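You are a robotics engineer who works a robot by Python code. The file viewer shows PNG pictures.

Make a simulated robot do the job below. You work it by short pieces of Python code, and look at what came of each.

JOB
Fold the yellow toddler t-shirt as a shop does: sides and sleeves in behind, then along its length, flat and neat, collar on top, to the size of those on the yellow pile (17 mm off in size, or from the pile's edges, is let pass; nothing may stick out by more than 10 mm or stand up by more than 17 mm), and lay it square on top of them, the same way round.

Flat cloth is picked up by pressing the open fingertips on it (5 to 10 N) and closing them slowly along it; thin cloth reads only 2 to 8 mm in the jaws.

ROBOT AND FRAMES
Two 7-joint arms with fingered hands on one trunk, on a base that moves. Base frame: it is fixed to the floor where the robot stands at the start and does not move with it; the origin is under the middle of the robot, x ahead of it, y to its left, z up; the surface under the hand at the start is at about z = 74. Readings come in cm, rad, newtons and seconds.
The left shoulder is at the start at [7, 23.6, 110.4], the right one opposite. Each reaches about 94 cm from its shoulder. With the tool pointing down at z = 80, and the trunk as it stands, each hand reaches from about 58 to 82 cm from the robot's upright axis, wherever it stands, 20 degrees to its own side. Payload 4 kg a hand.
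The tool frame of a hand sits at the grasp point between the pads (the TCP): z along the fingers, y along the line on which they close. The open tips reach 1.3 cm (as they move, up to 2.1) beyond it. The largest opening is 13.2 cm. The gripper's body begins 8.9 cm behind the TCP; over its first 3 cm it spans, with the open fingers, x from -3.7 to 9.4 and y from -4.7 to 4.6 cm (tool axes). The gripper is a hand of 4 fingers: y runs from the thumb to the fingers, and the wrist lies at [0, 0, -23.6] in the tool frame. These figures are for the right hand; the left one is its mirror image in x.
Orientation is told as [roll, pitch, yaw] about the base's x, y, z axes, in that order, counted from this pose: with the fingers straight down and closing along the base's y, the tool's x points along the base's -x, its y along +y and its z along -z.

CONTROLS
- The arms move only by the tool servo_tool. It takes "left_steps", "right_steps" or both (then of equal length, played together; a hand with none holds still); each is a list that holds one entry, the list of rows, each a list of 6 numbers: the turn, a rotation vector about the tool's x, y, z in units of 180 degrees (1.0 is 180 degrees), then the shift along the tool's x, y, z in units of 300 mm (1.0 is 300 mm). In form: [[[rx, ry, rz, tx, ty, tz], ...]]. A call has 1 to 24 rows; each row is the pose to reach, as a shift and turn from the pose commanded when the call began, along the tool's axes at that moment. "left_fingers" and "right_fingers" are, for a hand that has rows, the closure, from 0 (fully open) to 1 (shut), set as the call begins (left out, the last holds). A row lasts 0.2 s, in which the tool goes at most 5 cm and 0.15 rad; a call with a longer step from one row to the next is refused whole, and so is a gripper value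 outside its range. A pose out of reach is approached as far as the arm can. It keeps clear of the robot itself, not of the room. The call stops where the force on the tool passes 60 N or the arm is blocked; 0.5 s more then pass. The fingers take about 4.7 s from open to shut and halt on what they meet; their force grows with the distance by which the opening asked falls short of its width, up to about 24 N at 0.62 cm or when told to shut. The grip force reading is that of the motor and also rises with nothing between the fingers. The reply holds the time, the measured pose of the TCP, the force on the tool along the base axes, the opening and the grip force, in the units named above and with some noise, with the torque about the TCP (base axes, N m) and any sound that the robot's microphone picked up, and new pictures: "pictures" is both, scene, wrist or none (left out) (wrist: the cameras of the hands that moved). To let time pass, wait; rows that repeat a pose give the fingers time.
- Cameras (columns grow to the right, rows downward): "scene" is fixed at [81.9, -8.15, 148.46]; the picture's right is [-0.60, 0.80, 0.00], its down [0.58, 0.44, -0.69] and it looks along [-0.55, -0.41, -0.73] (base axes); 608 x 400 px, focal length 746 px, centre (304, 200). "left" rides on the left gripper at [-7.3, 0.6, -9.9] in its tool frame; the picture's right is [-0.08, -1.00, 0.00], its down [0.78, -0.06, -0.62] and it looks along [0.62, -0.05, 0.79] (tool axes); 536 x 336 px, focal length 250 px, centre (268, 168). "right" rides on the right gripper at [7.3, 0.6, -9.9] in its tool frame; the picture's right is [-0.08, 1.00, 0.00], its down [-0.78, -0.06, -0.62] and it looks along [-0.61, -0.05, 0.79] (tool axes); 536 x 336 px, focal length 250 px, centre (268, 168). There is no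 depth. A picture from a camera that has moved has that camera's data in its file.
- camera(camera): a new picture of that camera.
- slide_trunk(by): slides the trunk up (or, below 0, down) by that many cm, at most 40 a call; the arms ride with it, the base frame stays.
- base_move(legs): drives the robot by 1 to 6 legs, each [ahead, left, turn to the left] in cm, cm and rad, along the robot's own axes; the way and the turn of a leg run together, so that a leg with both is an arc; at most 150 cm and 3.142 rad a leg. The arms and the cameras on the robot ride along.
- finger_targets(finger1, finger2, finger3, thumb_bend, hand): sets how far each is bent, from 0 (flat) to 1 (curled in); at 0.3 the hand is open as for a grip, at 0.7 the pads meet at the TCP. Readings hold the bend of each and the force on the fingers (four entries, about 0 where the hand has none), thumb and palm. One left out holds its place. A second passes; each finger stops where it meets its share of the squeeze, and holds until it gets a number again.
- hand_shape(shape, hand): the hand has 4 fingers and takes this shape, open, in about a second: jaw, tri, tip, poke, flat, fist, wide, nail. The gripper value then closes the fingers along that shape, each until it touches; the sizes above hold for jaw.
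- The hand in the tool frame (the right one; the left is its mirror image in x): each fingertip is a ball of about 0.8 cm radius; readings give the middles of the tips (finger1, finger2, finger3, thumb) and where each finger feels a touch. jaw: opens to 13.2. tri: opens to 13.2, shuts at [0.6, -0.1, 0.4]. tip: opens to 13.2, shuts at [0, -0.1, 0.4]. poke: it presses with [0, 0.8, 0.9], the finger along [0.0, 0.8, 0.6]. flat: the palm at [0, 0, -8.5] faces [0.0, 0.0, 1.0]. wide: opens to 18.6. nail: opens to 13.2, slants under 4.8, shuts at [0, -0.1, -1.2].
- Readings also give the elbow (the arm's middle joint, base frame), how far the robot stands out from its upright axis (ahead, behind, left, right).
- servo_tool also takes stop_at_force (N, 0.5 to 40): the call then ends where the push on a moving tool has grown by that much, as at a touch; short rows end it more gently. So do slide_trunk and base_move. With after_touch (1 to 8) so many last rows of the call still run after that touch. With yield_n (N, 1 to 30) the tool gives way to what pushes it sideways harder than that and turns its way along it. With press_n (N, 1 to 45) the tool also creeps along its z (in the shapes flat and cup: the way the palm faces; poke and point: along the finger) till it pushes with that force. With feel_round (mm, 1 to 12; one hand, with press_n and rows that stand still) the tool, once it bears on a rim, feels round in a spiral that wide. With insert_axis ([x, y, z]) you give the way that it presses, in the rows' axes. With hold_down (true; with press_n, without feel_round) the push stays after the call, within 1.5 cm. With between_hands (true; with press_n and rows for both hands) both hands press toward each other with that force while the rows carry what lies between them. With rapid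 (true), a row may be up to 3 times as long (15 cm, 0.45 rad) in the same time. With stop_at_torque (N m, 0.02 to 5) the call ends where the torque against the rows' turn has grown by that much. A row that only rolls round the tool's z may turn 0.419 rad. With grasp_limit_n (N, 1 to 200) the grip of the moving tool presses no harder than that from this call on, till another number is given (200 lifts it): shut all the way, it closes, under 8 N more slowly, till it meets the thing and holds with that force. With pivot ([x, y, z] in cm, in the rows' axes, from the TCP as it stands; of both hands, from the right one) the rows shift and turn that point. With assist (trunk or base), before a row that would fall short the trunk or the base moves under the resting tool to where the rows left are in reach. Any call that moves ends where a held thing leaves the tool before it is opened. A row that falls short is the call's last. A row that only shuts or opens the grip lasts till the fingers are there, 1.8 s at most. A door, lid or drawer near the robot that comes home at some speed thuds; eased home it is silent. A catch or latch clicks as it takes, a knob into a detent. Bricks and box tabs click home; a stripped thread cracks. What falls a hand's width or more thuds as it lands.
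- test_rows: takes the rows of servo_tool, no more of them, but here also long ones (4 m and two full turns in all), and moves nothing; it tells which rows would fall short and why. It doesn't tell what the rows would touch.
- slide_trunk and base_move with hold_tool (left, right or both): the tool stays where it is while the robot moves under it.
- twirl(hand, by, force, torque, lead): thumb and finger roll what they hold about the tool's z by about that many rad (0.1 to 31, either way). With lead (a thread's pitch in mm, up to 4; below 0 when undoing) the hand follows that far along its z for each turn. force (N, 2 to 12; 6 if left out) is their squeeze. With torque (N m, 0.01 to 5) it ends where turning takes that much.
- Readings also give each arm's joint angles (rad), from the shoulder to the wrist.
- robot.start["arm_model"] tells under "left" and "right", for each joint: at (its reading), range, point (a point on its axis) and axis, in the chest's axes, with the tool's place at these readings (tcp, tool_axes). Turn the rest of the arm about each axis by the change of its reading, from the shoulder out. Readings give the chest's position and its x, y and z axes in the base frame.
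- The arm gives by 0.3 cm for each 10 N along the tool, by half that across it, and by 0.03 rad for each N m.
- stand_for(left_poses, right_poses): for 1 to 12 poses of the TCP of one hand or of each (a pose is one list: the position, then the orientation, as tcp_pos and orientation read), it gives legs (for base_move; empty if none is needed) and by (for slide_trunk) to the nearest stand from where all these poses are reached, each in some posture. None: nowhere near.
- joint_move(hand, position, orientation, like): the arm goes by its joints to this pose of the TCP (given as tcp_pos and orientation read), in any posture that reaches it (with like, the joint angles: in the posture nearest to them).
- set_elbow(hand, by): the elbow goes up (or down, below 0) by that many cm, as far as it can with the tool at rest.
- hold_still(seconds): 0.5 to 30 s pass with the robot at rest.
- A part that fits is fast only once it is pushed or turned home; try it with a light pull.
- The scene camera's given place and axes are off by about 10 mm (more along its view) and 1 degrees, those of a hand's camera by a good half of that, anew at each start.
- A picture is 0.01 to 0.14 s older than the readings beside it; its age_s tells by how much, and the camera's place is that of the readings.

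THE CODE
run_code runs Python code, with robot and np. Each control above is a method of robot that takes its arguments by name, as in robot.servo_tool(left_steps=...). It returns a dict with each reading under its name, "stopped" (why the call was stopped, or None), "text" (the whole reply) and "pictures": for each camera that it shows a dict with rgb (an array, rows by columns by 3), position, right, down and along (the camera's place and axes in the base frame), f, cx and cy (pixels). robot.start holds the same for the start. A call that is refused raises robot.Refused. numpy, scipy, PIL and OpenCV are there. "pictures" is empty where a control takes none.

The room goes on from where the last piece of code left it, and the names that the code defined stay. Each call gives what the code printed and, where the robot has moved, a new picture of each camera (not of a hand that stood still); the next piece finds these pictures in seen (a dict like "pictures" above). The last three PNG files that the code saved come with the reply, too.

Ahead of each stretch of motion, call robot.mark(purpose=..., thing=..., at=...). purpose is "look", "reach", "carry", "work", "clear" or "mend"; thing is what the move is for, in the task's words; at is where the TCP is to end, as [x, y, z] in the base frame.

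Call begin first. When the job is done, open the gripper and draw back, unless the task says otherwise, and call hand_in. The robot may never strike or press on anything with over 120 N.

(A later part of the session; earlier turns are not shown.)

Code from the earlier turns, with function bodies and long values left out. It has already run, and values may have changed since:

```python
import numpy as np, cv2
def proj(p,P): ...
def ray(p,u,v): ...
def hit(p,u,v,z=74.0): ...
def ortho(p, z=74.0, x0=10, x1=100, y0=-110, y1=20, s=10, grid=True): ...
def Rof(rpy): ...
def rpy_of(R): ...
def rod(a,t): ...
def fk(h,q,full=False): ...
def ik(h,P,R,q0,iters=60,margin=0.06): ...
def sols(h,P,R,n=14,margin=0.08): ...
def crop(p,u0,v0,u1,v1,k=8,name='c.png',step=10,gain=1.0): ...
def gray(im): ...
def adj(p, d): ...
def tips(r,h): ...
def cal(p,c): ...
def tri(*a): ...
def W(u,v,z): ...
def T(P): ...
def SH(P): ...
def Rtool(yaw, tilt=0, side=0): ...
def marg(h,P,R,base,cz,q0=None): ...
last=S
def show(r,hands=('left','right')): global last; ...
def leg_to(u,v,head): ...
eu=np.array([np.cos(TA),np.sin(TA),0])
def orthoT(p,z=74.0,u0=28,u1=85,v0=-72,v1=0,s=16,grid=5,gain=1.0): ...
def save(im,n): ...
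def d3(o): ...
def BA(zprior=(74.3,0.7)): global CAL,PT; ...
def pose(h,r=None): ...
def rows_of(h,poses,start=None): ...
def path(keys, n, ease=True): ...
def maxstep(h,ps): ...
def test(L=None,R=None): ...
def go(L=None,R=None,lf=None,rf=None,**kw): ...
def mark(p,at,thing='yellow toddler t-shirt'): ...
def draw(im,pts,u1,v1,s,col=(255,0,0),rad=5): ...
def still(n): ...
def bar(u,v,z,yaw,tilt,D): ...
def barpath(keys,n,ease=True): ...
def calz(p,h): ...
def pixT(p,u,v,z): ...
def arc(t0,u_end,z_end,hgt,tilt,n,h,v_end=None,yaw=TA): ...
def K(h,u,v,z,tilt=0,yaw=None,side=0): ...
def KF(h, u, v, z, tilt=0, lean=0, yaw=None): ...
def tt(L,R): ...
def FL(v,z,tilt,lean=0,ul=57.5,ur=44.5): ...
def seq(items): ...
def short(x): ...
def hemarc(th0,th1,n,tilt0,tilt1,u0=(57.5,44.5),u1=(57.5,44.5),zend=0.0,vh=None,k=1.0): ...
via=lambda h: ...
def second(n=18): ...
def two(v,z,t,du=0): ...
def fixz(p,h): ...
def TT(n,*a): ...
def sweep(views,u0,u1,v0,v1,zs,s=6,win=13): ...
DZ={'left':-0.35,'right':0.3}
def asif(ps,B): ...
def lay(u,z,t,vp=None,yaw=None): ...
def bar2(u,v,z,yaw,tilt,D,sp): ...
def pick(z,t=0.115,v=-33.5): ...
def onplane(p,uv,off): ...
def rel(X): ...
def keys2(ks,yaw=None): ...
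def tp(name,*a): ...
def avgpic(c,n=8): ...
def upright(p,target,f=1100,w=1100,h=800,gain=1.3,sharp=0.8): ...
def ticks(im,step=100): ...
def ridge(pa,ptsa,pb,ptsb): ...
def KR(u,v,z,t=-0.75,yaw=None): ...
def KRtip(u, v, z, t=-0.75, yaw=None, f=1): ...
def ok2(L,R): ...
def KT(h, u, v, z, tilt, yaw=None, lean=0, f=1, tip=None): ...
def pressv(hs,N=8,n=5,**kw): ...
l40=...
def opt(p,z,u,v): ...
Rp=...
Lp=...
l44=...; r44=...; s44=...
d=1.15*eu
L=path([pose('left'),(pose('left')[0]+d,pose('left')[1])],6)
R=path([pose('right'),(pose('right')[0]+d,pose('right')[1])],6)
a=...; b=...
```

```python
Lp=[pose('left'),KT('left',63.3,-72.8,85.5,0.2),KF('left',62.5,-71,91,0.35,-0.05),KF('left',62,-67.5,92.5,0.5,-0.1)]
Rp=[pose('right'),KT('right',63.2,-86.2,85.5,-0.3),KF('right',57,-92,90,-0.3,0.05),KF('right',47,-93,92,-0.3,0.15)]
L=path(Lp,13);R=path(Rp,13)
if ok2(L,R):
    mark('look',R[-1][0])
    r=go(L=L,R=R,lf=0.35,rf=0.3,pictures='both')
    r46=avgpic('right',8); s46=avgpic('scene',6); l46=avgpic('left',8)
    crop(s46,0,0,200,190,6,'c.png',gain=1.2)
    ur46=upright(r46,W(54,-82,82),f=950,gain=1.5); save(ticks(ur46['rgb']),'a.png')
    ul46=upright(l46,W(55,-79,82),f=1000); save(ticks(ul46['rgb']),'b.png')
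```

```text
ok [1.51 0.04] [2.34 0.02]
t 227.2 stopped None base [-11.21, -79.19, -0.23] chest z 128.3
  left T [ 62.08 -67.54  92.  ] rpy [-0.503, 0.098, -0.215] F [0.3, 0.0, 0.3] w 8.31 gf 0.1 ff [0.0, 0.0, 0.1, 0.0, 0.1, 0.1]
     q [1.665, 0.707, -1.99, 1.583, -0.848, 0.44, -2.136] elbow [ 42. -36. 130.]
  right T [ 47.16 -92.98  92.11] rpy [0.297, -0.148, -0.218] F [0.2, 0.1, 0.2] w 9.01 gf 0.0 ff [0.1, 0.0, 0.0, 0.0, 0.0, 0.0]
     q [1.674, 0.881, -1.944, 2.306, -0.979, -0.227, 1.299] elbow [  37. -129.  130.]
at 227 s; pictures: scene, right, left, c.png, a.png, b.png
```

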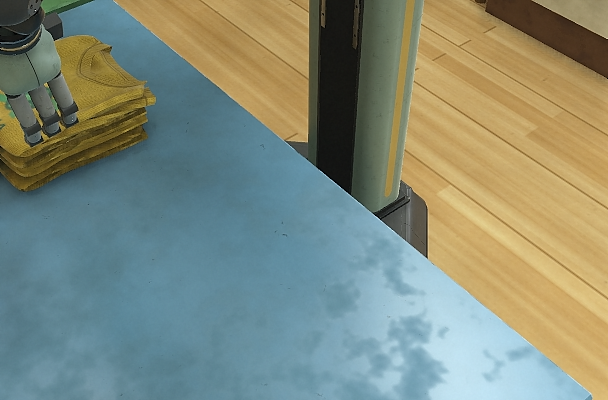

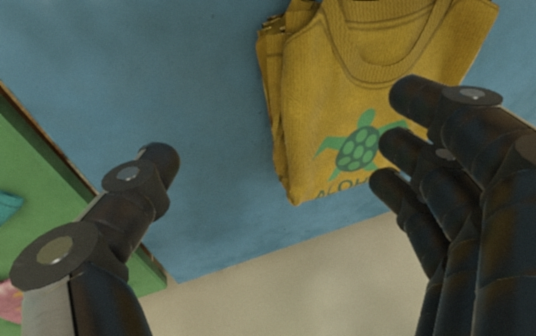

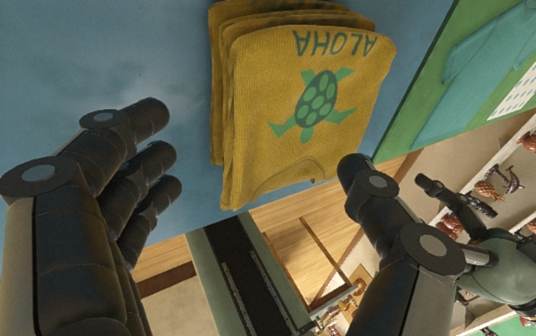

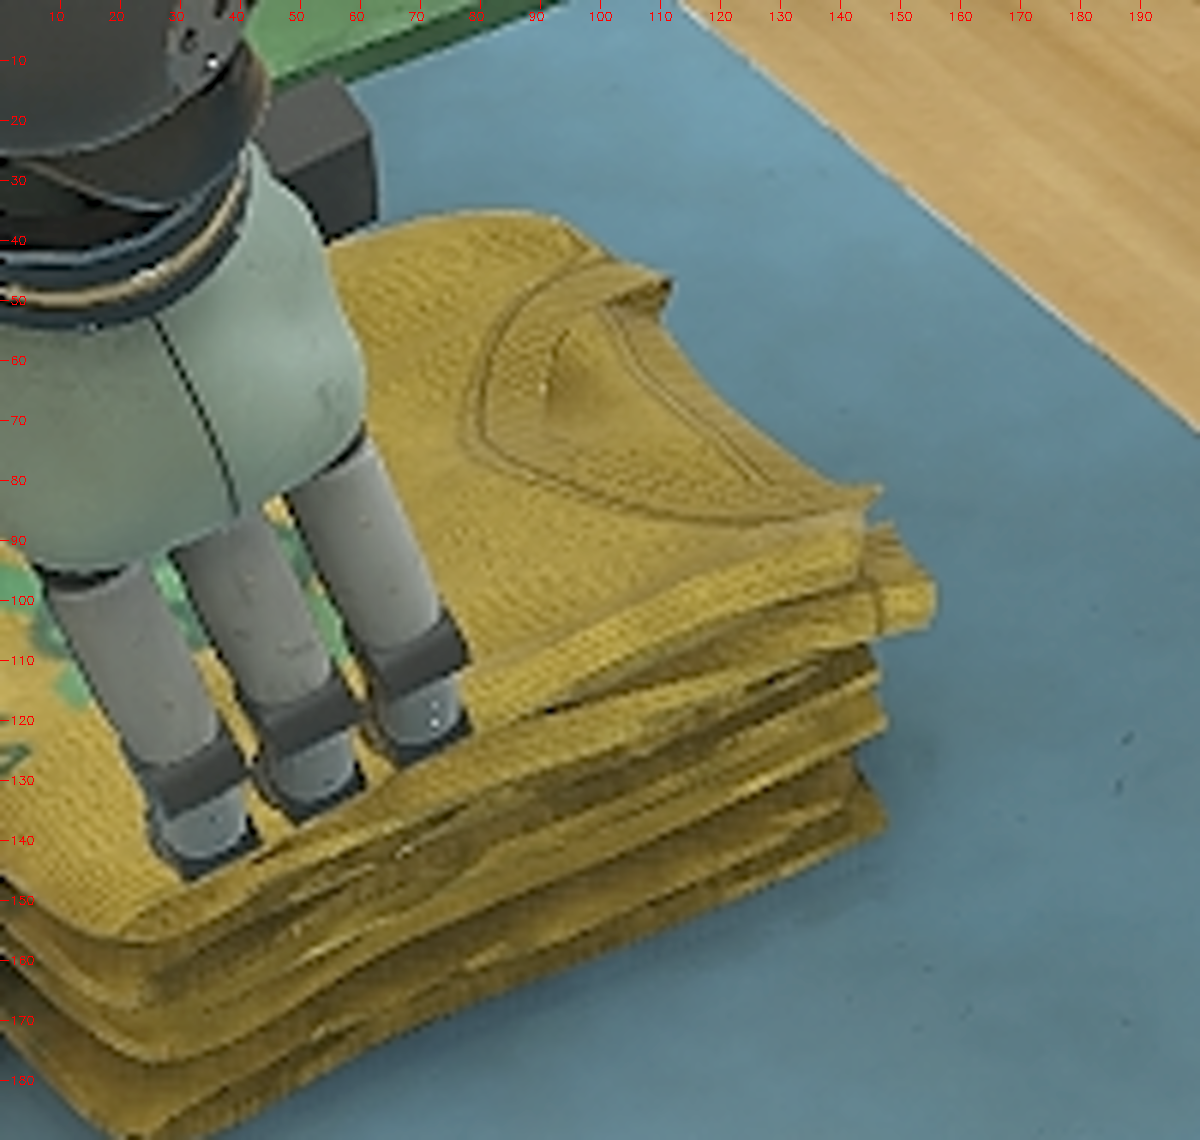

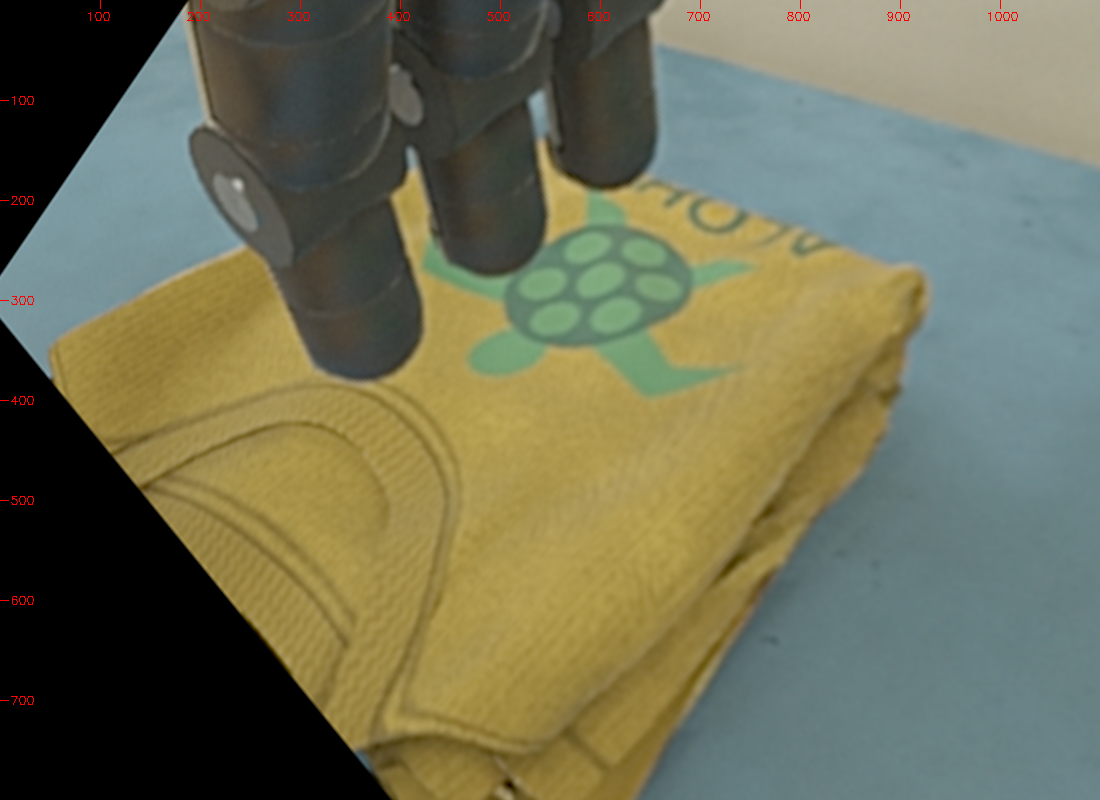

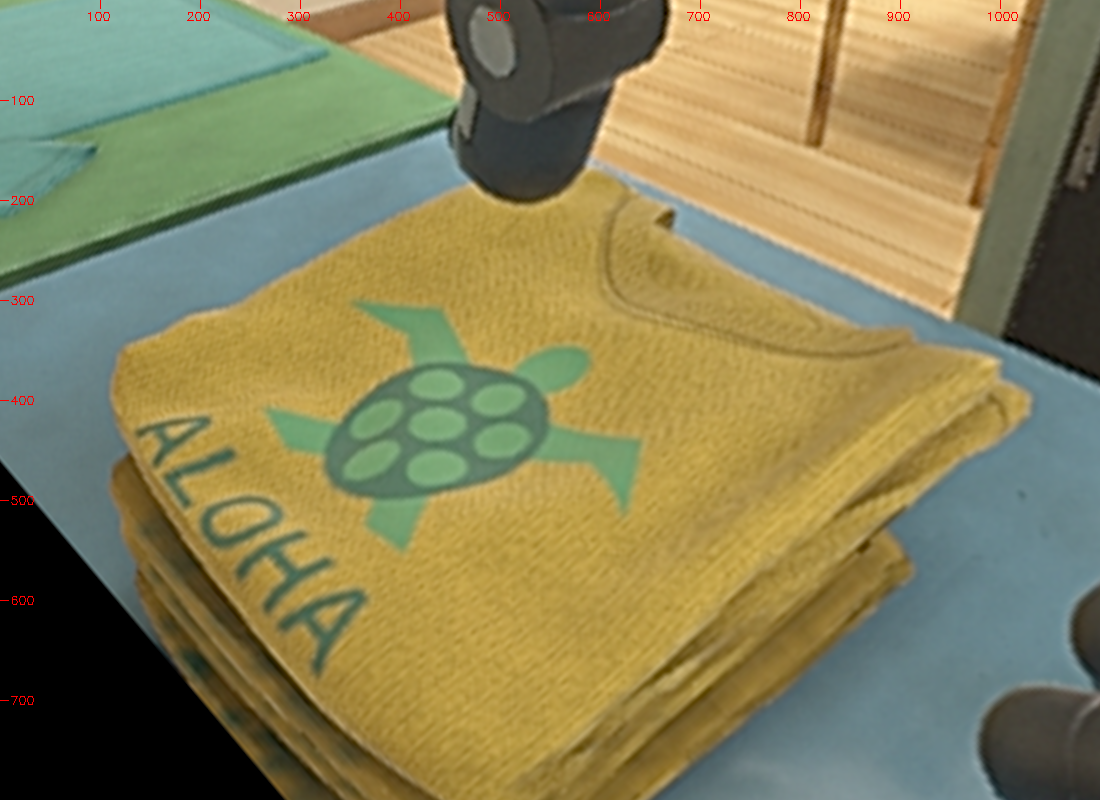

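```python
print(T(l46['position']),T(r46['position']))
tp('turtle centre',(ur46,(600,279)),(ul46,(438,423)))
tp('head tip',(ur46,(470,366)),(ul46,(590,355)))
tp('R flipper tip',(ur46,(745,367)),(ul46,(352,301)))
tp('R flipper elbow',(ur46,(645,397)),(ul46,(442,309)))
tp('R foot',(ur46,(757,267)),(ul46,(265,407)))
tp('L flipper elbow',(ur46,(422,272)),(ul46,(642,439)))
tp('A bottom',(ur46,(838,246)),(ul46,(137,432)))
tp('collar front',(ur46,(400,410)),(ul46,(632,316)))
tp('collar front s',(s46,(81,72)),(ul46,(632,316)))
tp('L shoulder',(ur46,(52,348)),(ul46,(999,360)),(s46,(144,88)))
tp('hem L corner',(ul46,(1030,402)),(s46,(155.7,99)))
tp('collar tip L',(ul46,(908,330)),(s46,(147,81)))
tp('collar tip R',(ul46,(674,212)),(s46,(112,47)))
tp('shoulder seam R',(ur46,(390,712)),(s46,(101,43)))
tp('pile NL bottom',(ul46,(912,572)),(s46,(147.7,137.5)))
tp('FL corner',(l46,(229,45)),(s46,(19,156)))
print('right rim: silhouette from left cam vs. right-edge line in right cam')
ridge(ul46,[(122,347),(160,330),(190,314),(240,300),(300,266),(360,235),(420,203),(460,185)],ur46,[(535,748),(600,680),(700,568),(760,490),(820,405),(870,330),(915,265)])
save(np.hstack([orthoT(r46,z,40,68,-94,-78,30,grid=2,gain=1.4) for z in (80.7,82.8)]),'a.png')
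save(np.hstack([orthoT(l46,z,40,68,-84,-66,30,grid=2,gain=1.2) for z in (80.7,82.5)]),'b.png')
```

```text
[ 70.555 -62.364 100.365] [ 39.055 -95.268  99.76 ]
turtle centre [ 58.61 -79.83  82.72] [array([-4.4,  0.9]), array([-5.1, -0.8])]
head tip [ 53.11 -79.5   82.41] [array([-6. ,  0.1]), array([-5.6,  0.1])]
R flipper tip [ 57.27 -85.91  83.24] [array([-7.4,  2.5]), array([-6.5, -2.2])]
R flipper elbow [ 55.04 -84.26  82.69] [array([-7. ,  1.5]), array([-6. , -1.2])]
R foot [ 61.88 -83.4   83.05] [array([-6.5,  2.7]), array([-7.6, -2.8])]
L flipper elbow [ 55.12 -75.44  82.82] [array([-3.5, -0.2]), array([-4.1,  0.3])]
A bottom [ 64.84 -84.73  83.01] [array([-2.8,  1.5]), array([-3.6, -1.6])]
collar front [ 50.6  -79.75  82.57] [array([3.8, 0.2]), array([ 3.2, -0.4])]
collar front s [ 50.3  -80.23  82.6 ] [array([0.3, 2.4]), array([ -1.2, -10.9])]
L shoulder [ 45.35 -70.67  83.17] [array([-6.9, -4.1]), array([-8.4, -2.5]), array([0.4, 1.2])]
hem L corner [ 44.48 -69.46  81.74] [array([-0. ,  0.1]), array([ 0., -0.])]
collar tip L [ 43.06 -74.29  81.31] [array([-0.1, -2.6]), array([0. , 0.6])]
collar tip R [ 42.83 -84.91  81.49] [array([-0.8, -3.1]), array([0.2, 0.8])]
shoulder seam R [ 44.25 -86.04  82.35] [array([-12. ,   5.1]), array([-1.7,  0.1])]
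pile NL bottom [ 46.35 -70.49  74.85] [array([-0.,  0.]), array([ 0., -0.])]
FL corner [ 64.66 -69.73  82.44] [array([-0.4, -2.3]), array([ 0.8, -0.8])]
right rim: silhouette from left cam vs. right-edge line in right cam
   [ 63.68 -87.55  83.69] 0.4
   [ 62.46 -87.7   83.6 ] 0.3
   [ 61.44 -87.84  83.64] 0.3
   [ 59.76 -87.99  83.31] 0.2
   [ 57.35 -88.37  83.36] 0.3
   [ 54.77 -88.7   83.37] 0.6
   [ 51.95 -89.02  83.44] 0.9
   [ 50.06 -89.14  83.46] 0.7
at 227 s; pictures: a.png, b.png
```

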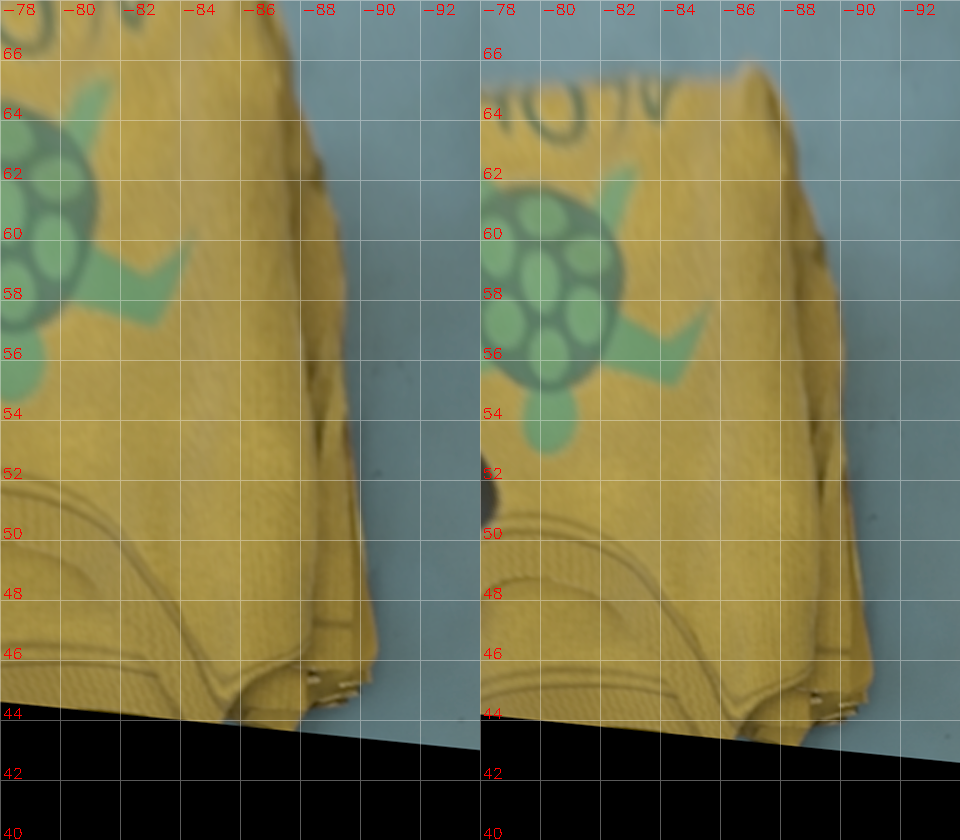

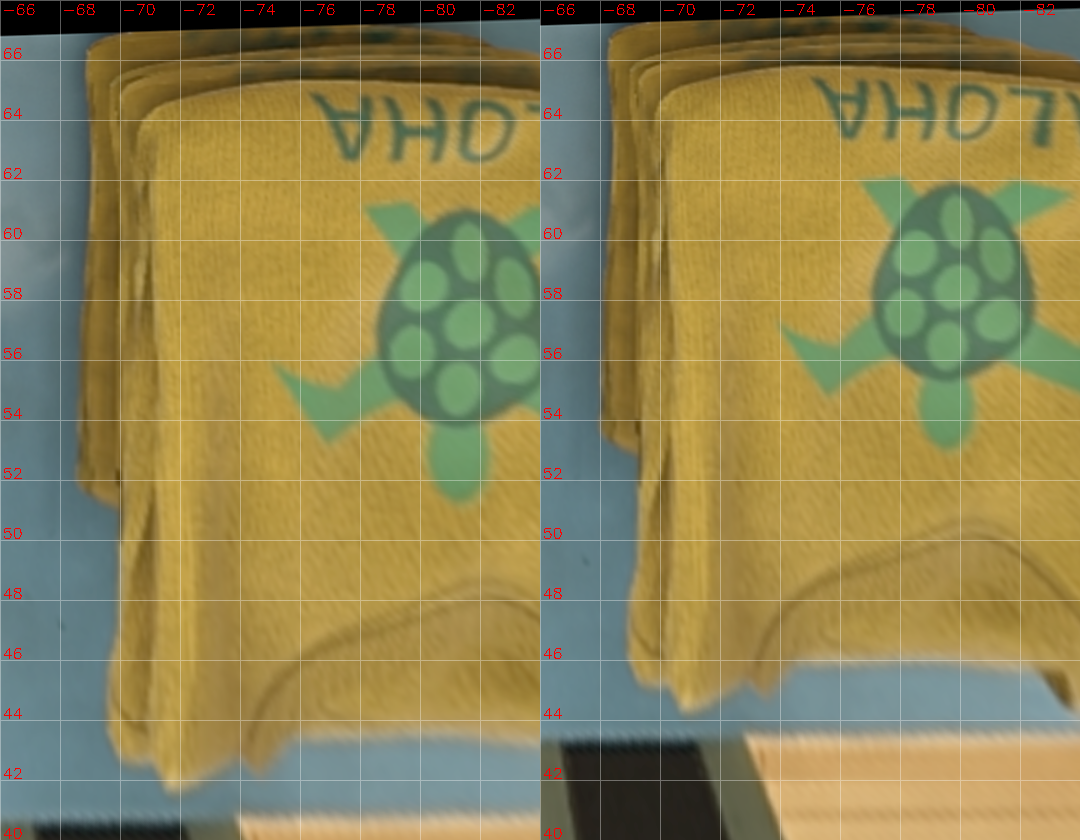

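```python
F62=[0,3.33,0.48]
Lp=[pose('left'),KT('left',54,-64.5,87,0.5,tip=F62),KT('left',47.6,-66.3,82,0.5,tip=F62),KT('left',46.9,-68.2,80.8,0.5,tip=F62)]
L=path(Lp,13)+path([Lp[-1],KT('left',46.9,-69.6,81.0,0.5,tip=F62),KT('left',47.1,-71.0,81.6,0.5,tip=F62)],7)
R=path([pose('right'),KT('right',48.2,-88.2,86.5,-0.25,tip=F62)],13); R+=[R[-1]]*7
if ok2(L,R):
    mark('work',L[-1][0],thing='hem corner of the yellow toddler t-shirt')
    r=go(L=L,R=R,lf=0.62,rf=0.62,pictures='both')
    for h in ('left','right'): print('   tips',h,[(T(t)-[0,0,DZ[h]]).round(1) for t in tips(r,h)])
    s47=avgpic('scene',4); l47=avgpic('left',6)
    crop(s47,0,0,200,190,6,'c.png',gain=1.2)
    ul47=upright(l47,W(48,-72,81.5),f=750); save(ticks(ul47['rgb']),'b.png')
```

```text
ok [1.89 0.02] [0.55 0.01]
t 231.4 stopped None base [-11.21, -79.19, -0.23] chest z 128.26
  left T [ 47.04 -73.71  83.25] rpy [-0.497, -0.002, -0.213] F [0.1, 0.1, 0.1] w 4.91 gf 0.0 ff [0.0, 0.1, 0.1, 0.0, 0.0, 0.0]
     q [1.457, 0.775, -2.049, 2.053, -0.627, -0.133, -2.018] elbow [ 40. -34. 124.]
  right T [ 48.19 -91.49  86.46] rpy [0.253, -0.002, -0.214] F [0.1, 0.3, 0.1] w 4.99 gf 0.0 ff [0.0, 0.0, 0.0, 0.0, 0.0, 0.0]
     q [1.576, 0.723, -1.974, 2.075, -0.969, -0.12, 1.265] elbow [  41. -125.  127.]
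   tips left [array([ 49.3, -71.1,  81.5]), array([ 47. , -71. ,  81.6]), array([ 44.7, -71.1,  81.5]), array([ 47. , -76.9,  84.9])]
   tips right [array([ 45.8, -88.2,  86.5]), array([ 48.2, -88.2,  86.4]), array([ 50.5, -88.1,  86.5]), array([ 48.1, -94.7,  84.9])]
at 232 s; pictures: scene, right, left, c.png, b.png
```

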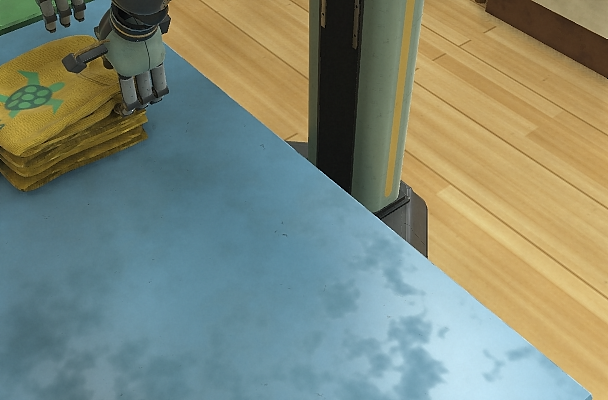

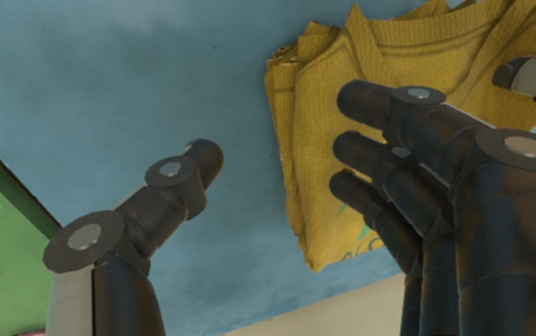

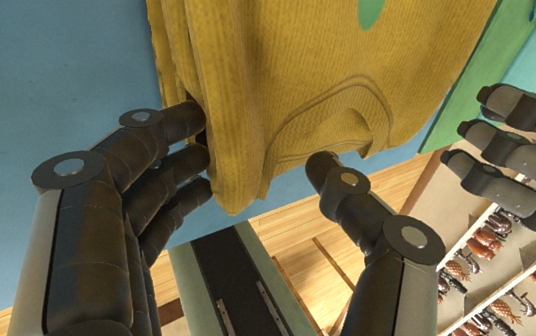

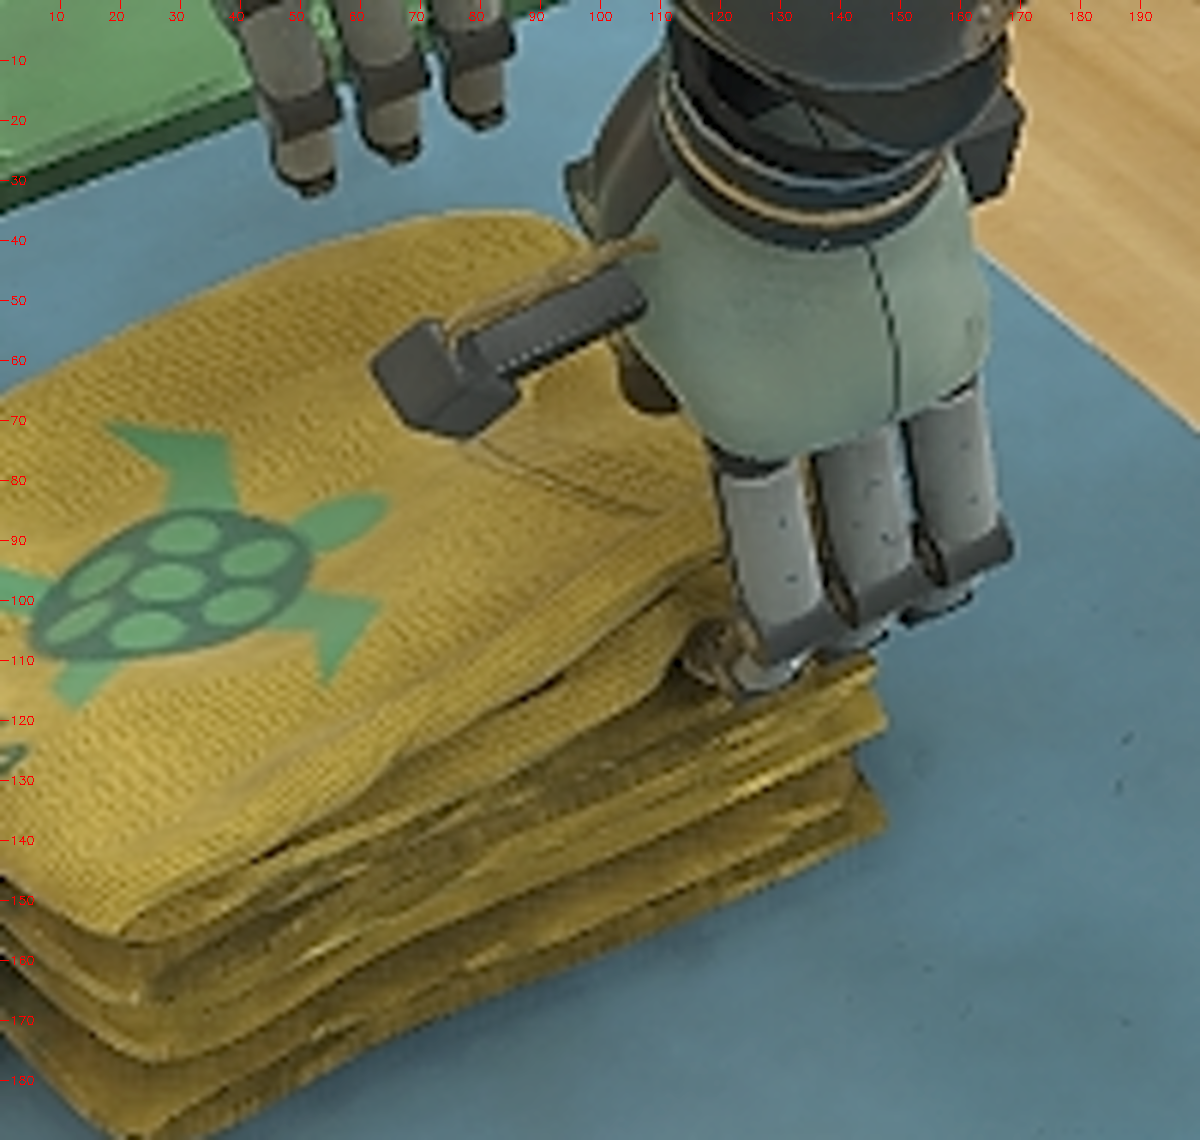

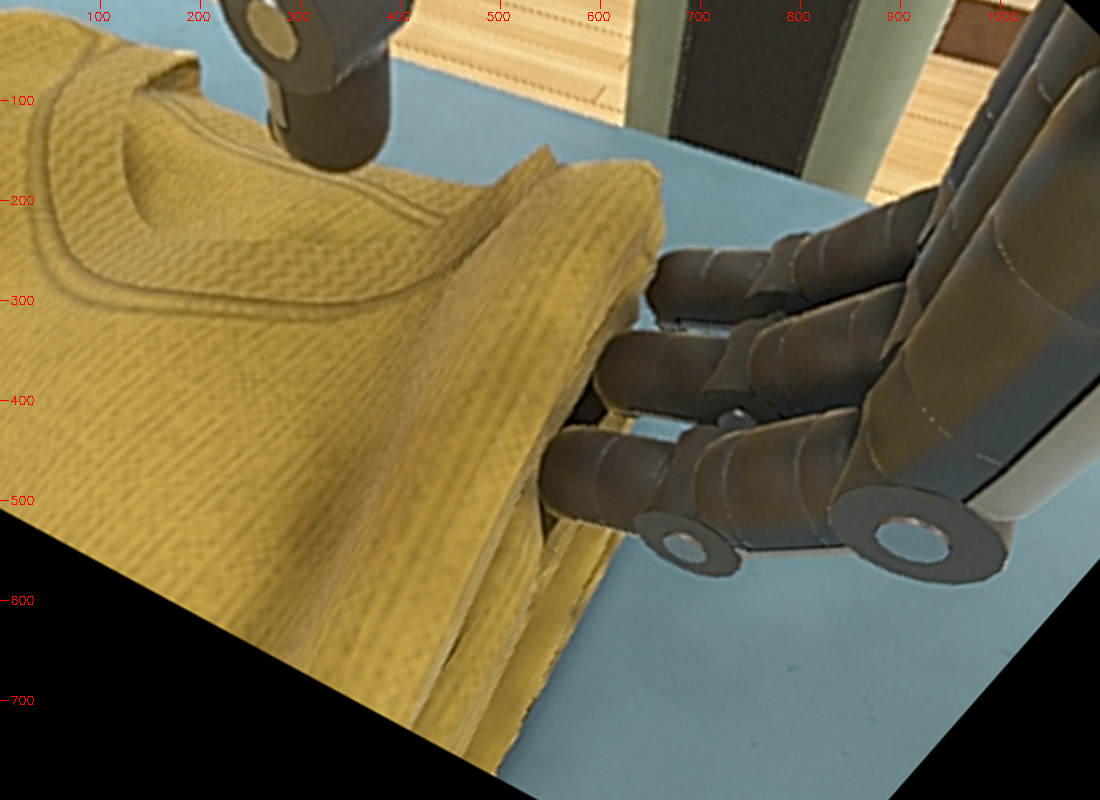

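```python
Lp=[pose('left'),KT('left',47.1,-69.2,81.9,0.5),KT('left',47.4,-68.3,83.8,0.42),KT('left',48,-69.6,86.2,0.3),KT('left',48.3,-71.0,86.8,0.2)]
L=path(Lp,10)
if ok2(L,None):
    mark('work',KT('left',48.3,-72,82.3,0.2)[0])
    r=go(L=L,pictures='both')
    s48=avgpic('scene',4); l48=avgpic('left',6); r48=avgpic('right',6)
    crop(s48,0,0,200,190,6,'c.png',gain=1.2)
    ul48=upright(l48,W(48,-73,81.5),f=850); save(ticks(ul48['rgb']),'b.png')
    ur48=upright(r48,W(46,-80,81.5),f=850,gain=1.4); save(ticks(ur48['rgb']),'a.png')
```

```text
ok [1.08 0.04] [0 0]
t 234.6 stopped None base [-11.21, -79.19, -0.23] chest z 128.26
  left T [ 48.41 -74.11  87.53] rpy [-0.208, -0.001, -0.213] F [0.2, 0.3, 0.3] w 4.91 gf 0.1 ff [0.0, 0.1, 0.0, 0.0, 0.0, 0.0]
     q [1.634, 0.532, -1.991, 2.053, -0.988, -0.117, -1.667] elbow [ 45. -42. 129.]
at 235 s; pictures: scene, left, c.png, b.png, a.png
```

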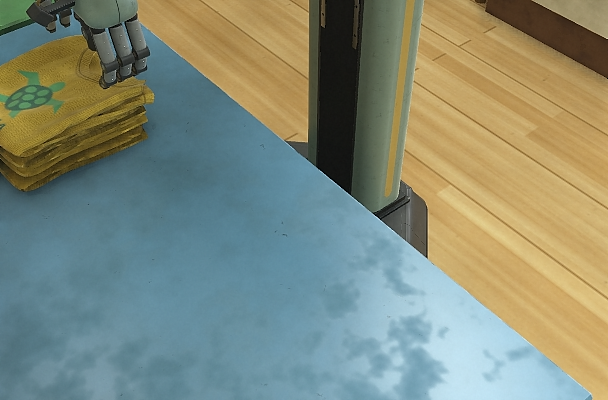

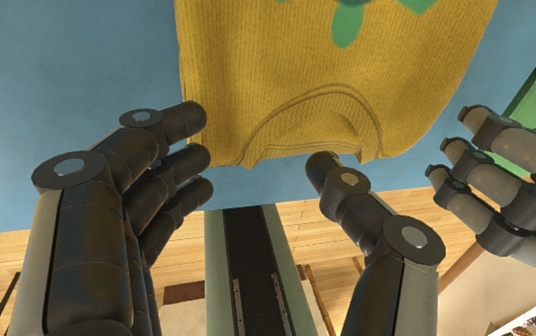

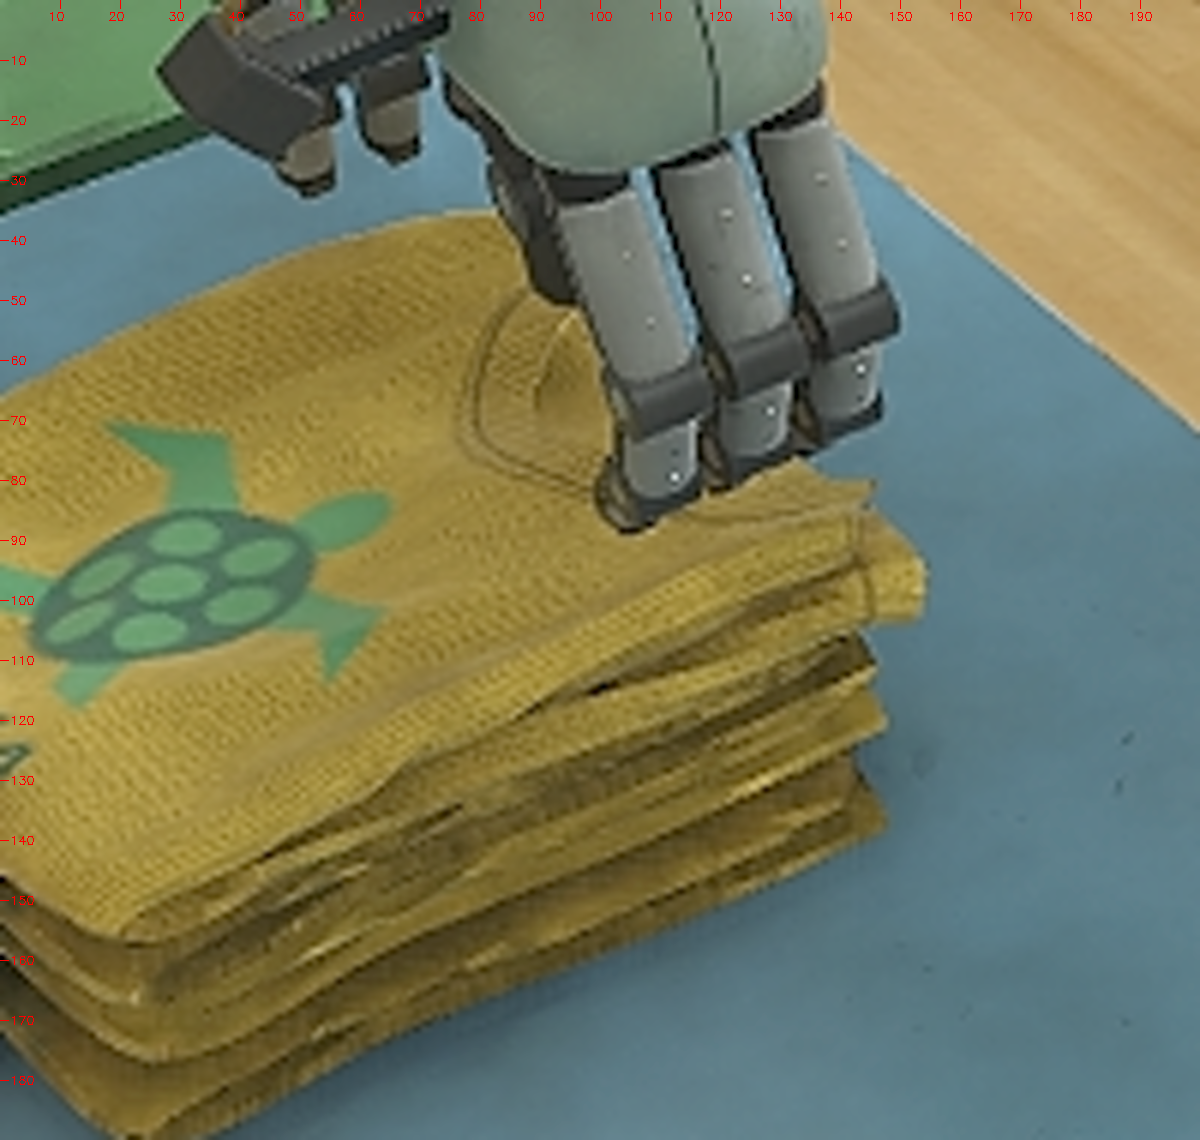

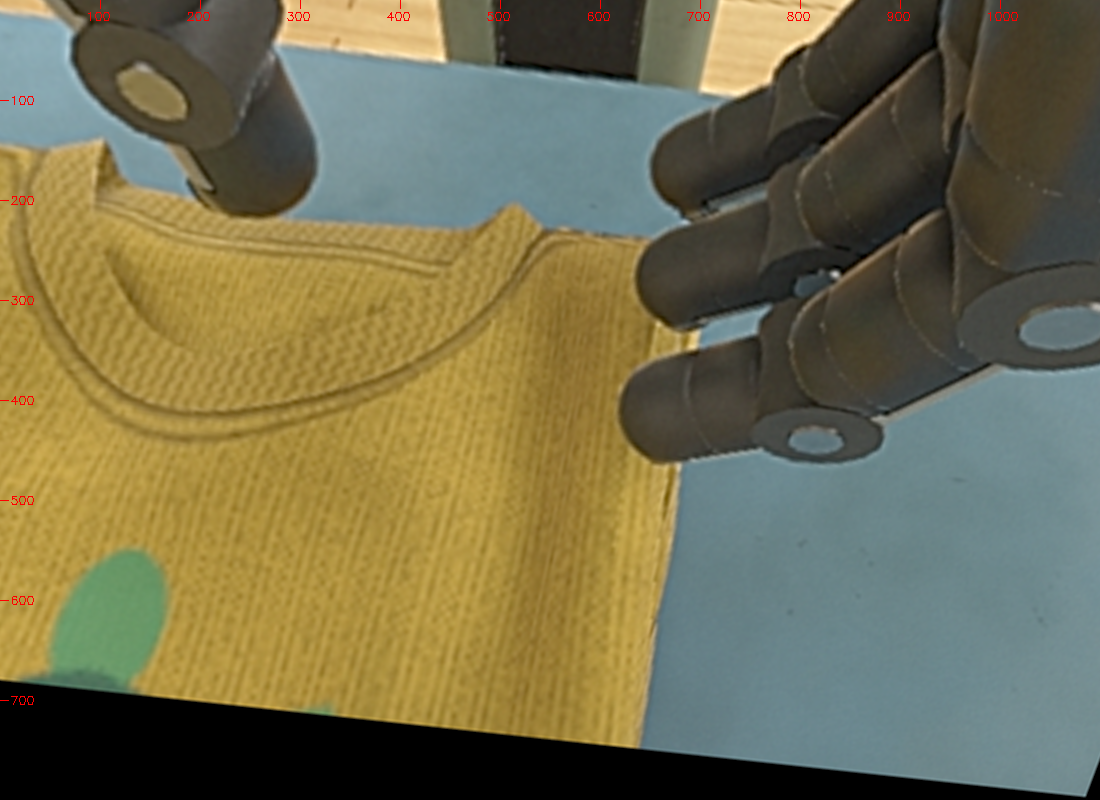

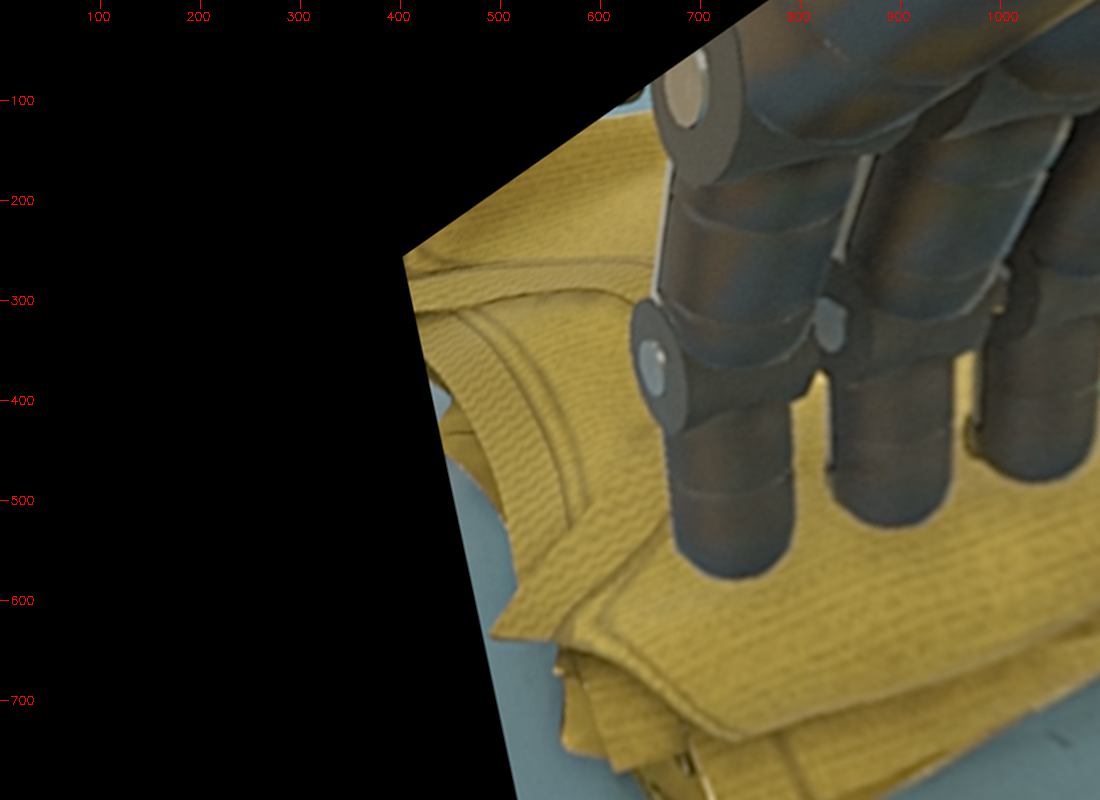

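```python
save(np.hstack([orthoT(l48,81.3,40,56,-80,-68,45,grid=2,gain=1.2),orthoT(l40,81.3,40,56,-80,-68,45,grid=2,gain=1.2)]),'b.png')
save(np.vstack([orthoT(r48,z,39,52,-93,-68,36,grid=2,gain=1.4) for z in (79.0,81.3)]),'a.png')
print(T(l48['position']),T(r48['position']))
```

```text
[ 56.021 -71.701  97.83 ] [ 41.32  -93.459  95.269]
at 235 s; pictures: b.png, a.png
```

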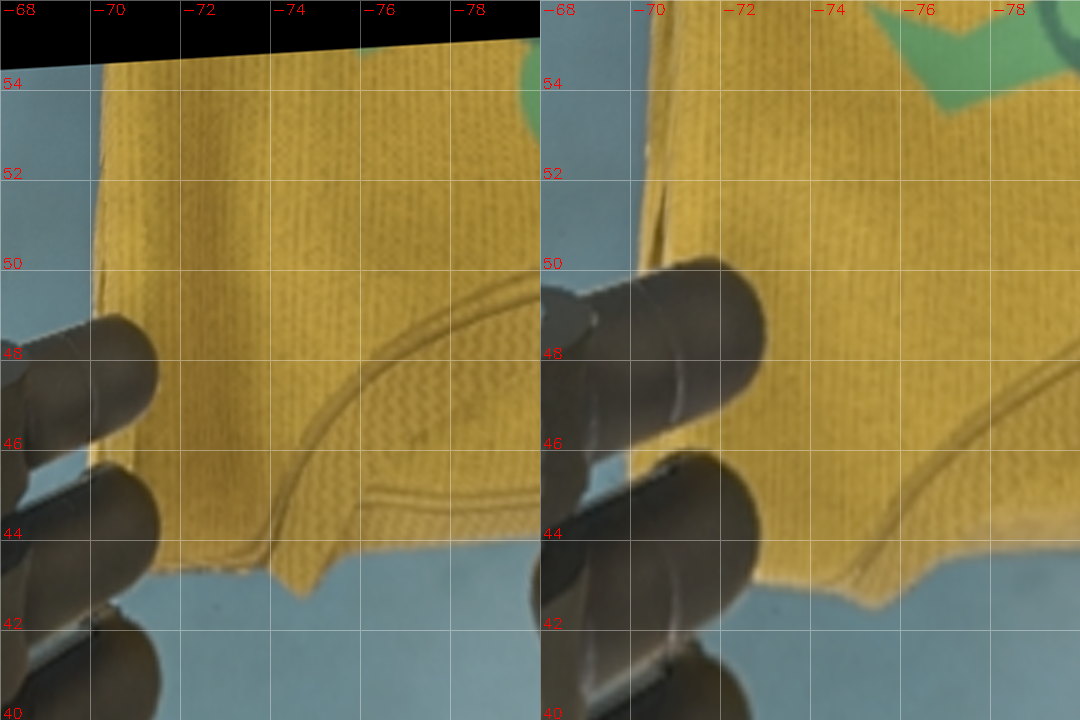

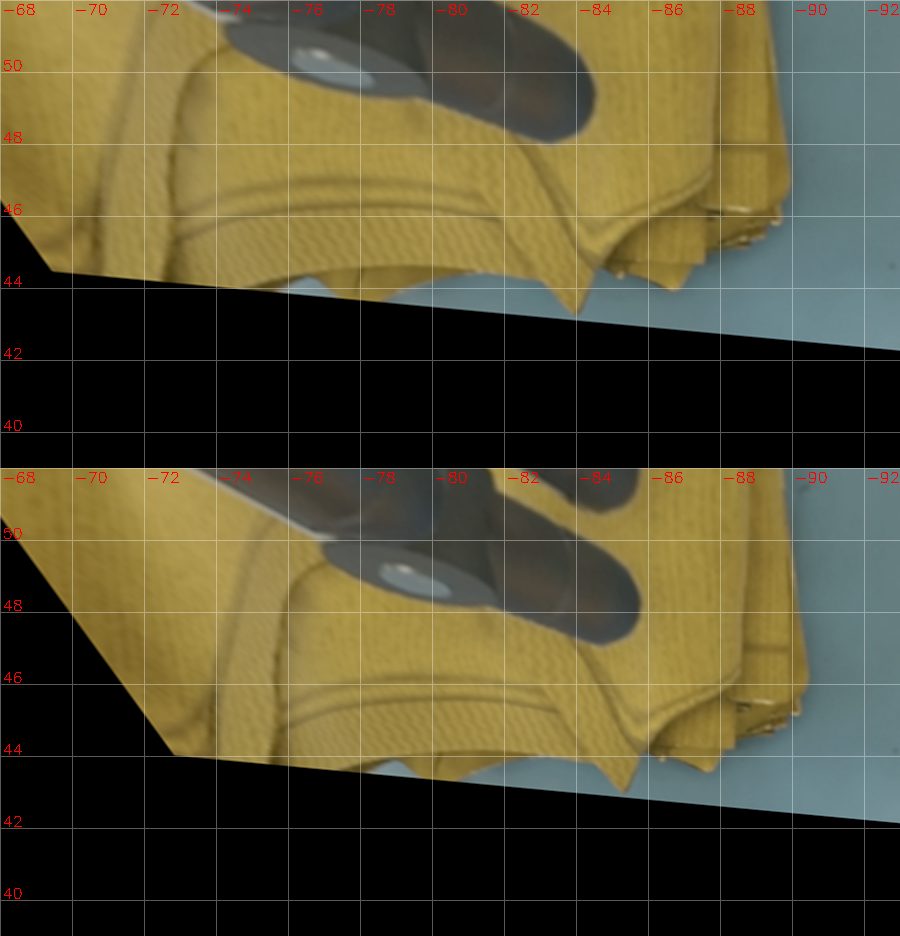

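```python
pts=[(48.4,-88.3),(55.2,-87.9),(62.3,-87.2)]
R=path([pose('right'),KT('right',pts[0][0],pts[0][1],82.4,-0.25)],7)
Lall=path([pose('left'),KF('left',55,-70,91.5,0.35,-0.05),KF('left',62,-67.5,92.5,0.5,-0.1)],7)
if ok2(Lall,R):
    mark('work',R[-1][0])
    r=go(L=Lall,R=R,lf=0.35)
    r=pressv(['right'],11,8)
    for (ua_,va_),(ub_,vb_) in zip(pts,pts[1:]):
        R=path([pose('right'),KT('right',ua_+0.2,va_,84.6,-0.25),KT('right',(ua_+ub_)/2,(va_+vb_)/2,85.8,-0.25),KT('right',ub_-0.2,vb_,84.8,-0.25),KT('right',ub_,vb_,82.4,-0.25)],10)
        if not ok2(None,R): break
        mark('work',R[-1][0])
        r=go(R=R)
        r=pressv(['right'],11,8)
    r49=avgpic('right',4); l49=avgpic('left',4)
    ur49=upright(r49,W(60,-87.5,82),f=750,gain=1.5); save(ticks(ur49['rgb']),'a.png')
    ul49=upright(l49,W(55,-79,82),f=1000); save(ticks(ul49['rgb']),'b.png')
```

```text
ok [2.64 0.06] [0.68 0.  ]
t 236.5 stopped None base [-11.21, -79.19, -0.23] chest z 128.29
  left T [ 62.03 -67.54  92.18] rpy [-0.499, 0.107, -0.222] F [0.2, 0.0, 0.2] w 8.39 gf 0.1 ff [0.1, 0.0, 0.0, 0.1, 0.0, 0.1]
     q [1.662, 0.702, -1.976, 1.574, -0.873, 0.45, -2.145] elbow [ 42. -36. 130.]
  right T [ 48.4  -91.6   82.51] rpy [0.242, -0.002, -0.213] F [0.1, 0.3, 1.0] w 4.99 gf 0.1 ff [0.0, 0.1, 0.1, 0.0, 0.0, 0.0]
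     q [1.497, 0.695, -2.004, 2.0, -0.916, -0.169, 1.203] elbow [  41. -124.  125.]
t 238.6 stopped None base [-11.21, -79.19, -0.23] chest z 128.3
  right T [ 48.44 -91.56  81.92] rpy [0.26, -0.007, -0.218] F [-2.1, -0.2, 10.9] w 5.03 gf 0.1 ff [0.0, 0.1, 0.0, 0.1, 0.1, 0.0]
     q [1.477, 0.705, -2.004, 1.988, -0.888, -0.176, 1.176] elbow [  41. -124.  124.]
   tips right [array([ 46.1, -88.2,  81.9]), array([ 48.4, -88.3,  81.9]), array([ 50.7, -88.2,  82. ]), array([ 48.4, -94.7,  80.4])]
ok [0 0] [1.69 0.  ]
t 241.1 stopped None base [-11.21, -79.19, -0.23] chest z 128.7
  right T [ 55.2  -91.19  82.22] rpy [0.243, 0.003, -0.216] F [0.0, 0.2, 5.3] w 4.99 gf 0.0 ff [0.0, 0.0, 0.1, 0.0, 0.0, 0.0]
     q [1.485, 0.602, -1.967, 1.745, -0.925, -0.035, 1.094] elbow [  43. -121.  125.]
t 242.8 stopped None base [-11.21, -79.19, -0.23] chest z 128.69
  right T [ 55.22 -91.17  82.07] rpy [0.251, 0.002, -0.217] F [-0.6, -0.3, 11.2] w 4.99 gf 0.0 ff [0.0, 0.1, 0.1, 0.0, 0.0, 0.1]
     q [1.478, 0.609, -1.967, 1.744, -0.915, -0.035, 1.084] elbow [  42. -121.  125.]
   tips right [array([ 52.9, -87.8,  82. ]), array([ 55.2, -87.9,  82. ]), array([ 57.5, -87.8,  82.1]), array([ 55.2, -94.4,  80.5])]
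ok [0 0] [1.7 0. ]
t 245.3 stopped None base [-11.21, -79.19, -0.23] chest z 128.53
  right T [ 62.31 -90.51  82.24] rpy [0.237, 0.001, -0.208] F [0.2, 0.0, 5.2] w 5.03 gf 0.0 ff [0.1, 0.0, 0.0, 0.1, 0.1, 0.1]
     q [1.494, 0.471, -1.963, 1.457, -0.941, 0.11, 0.984] elbow [  45. -117.  125.]
t 247.2 stopped None base [-11.21, -79.19, -0.23] chest z 128.52
  right T [ 62.32 -90.52  82.13] rpy [0.244, 0.002, -0.208] F [-1.2, -0.3, 10.6] w 5.03 gf 0.0 ff [0.1, 0.0, 0.0, 0.0, 0.1, 0.2]
     q [1.491, 0.473, -1.962, 1.452, -0.934, 0.115, 0.976] elbow [  45. -117.  125.]
   tips right [array([ 60. , -87.1,  82.2]), array([ 62.3, -87.2,  82. ]), array([ 64.6, -87.2,  82.1]), array([ 62.3, -93.7,  80.6])]
at 247 s; pictures: scene, right, left, a.png, b.png
```

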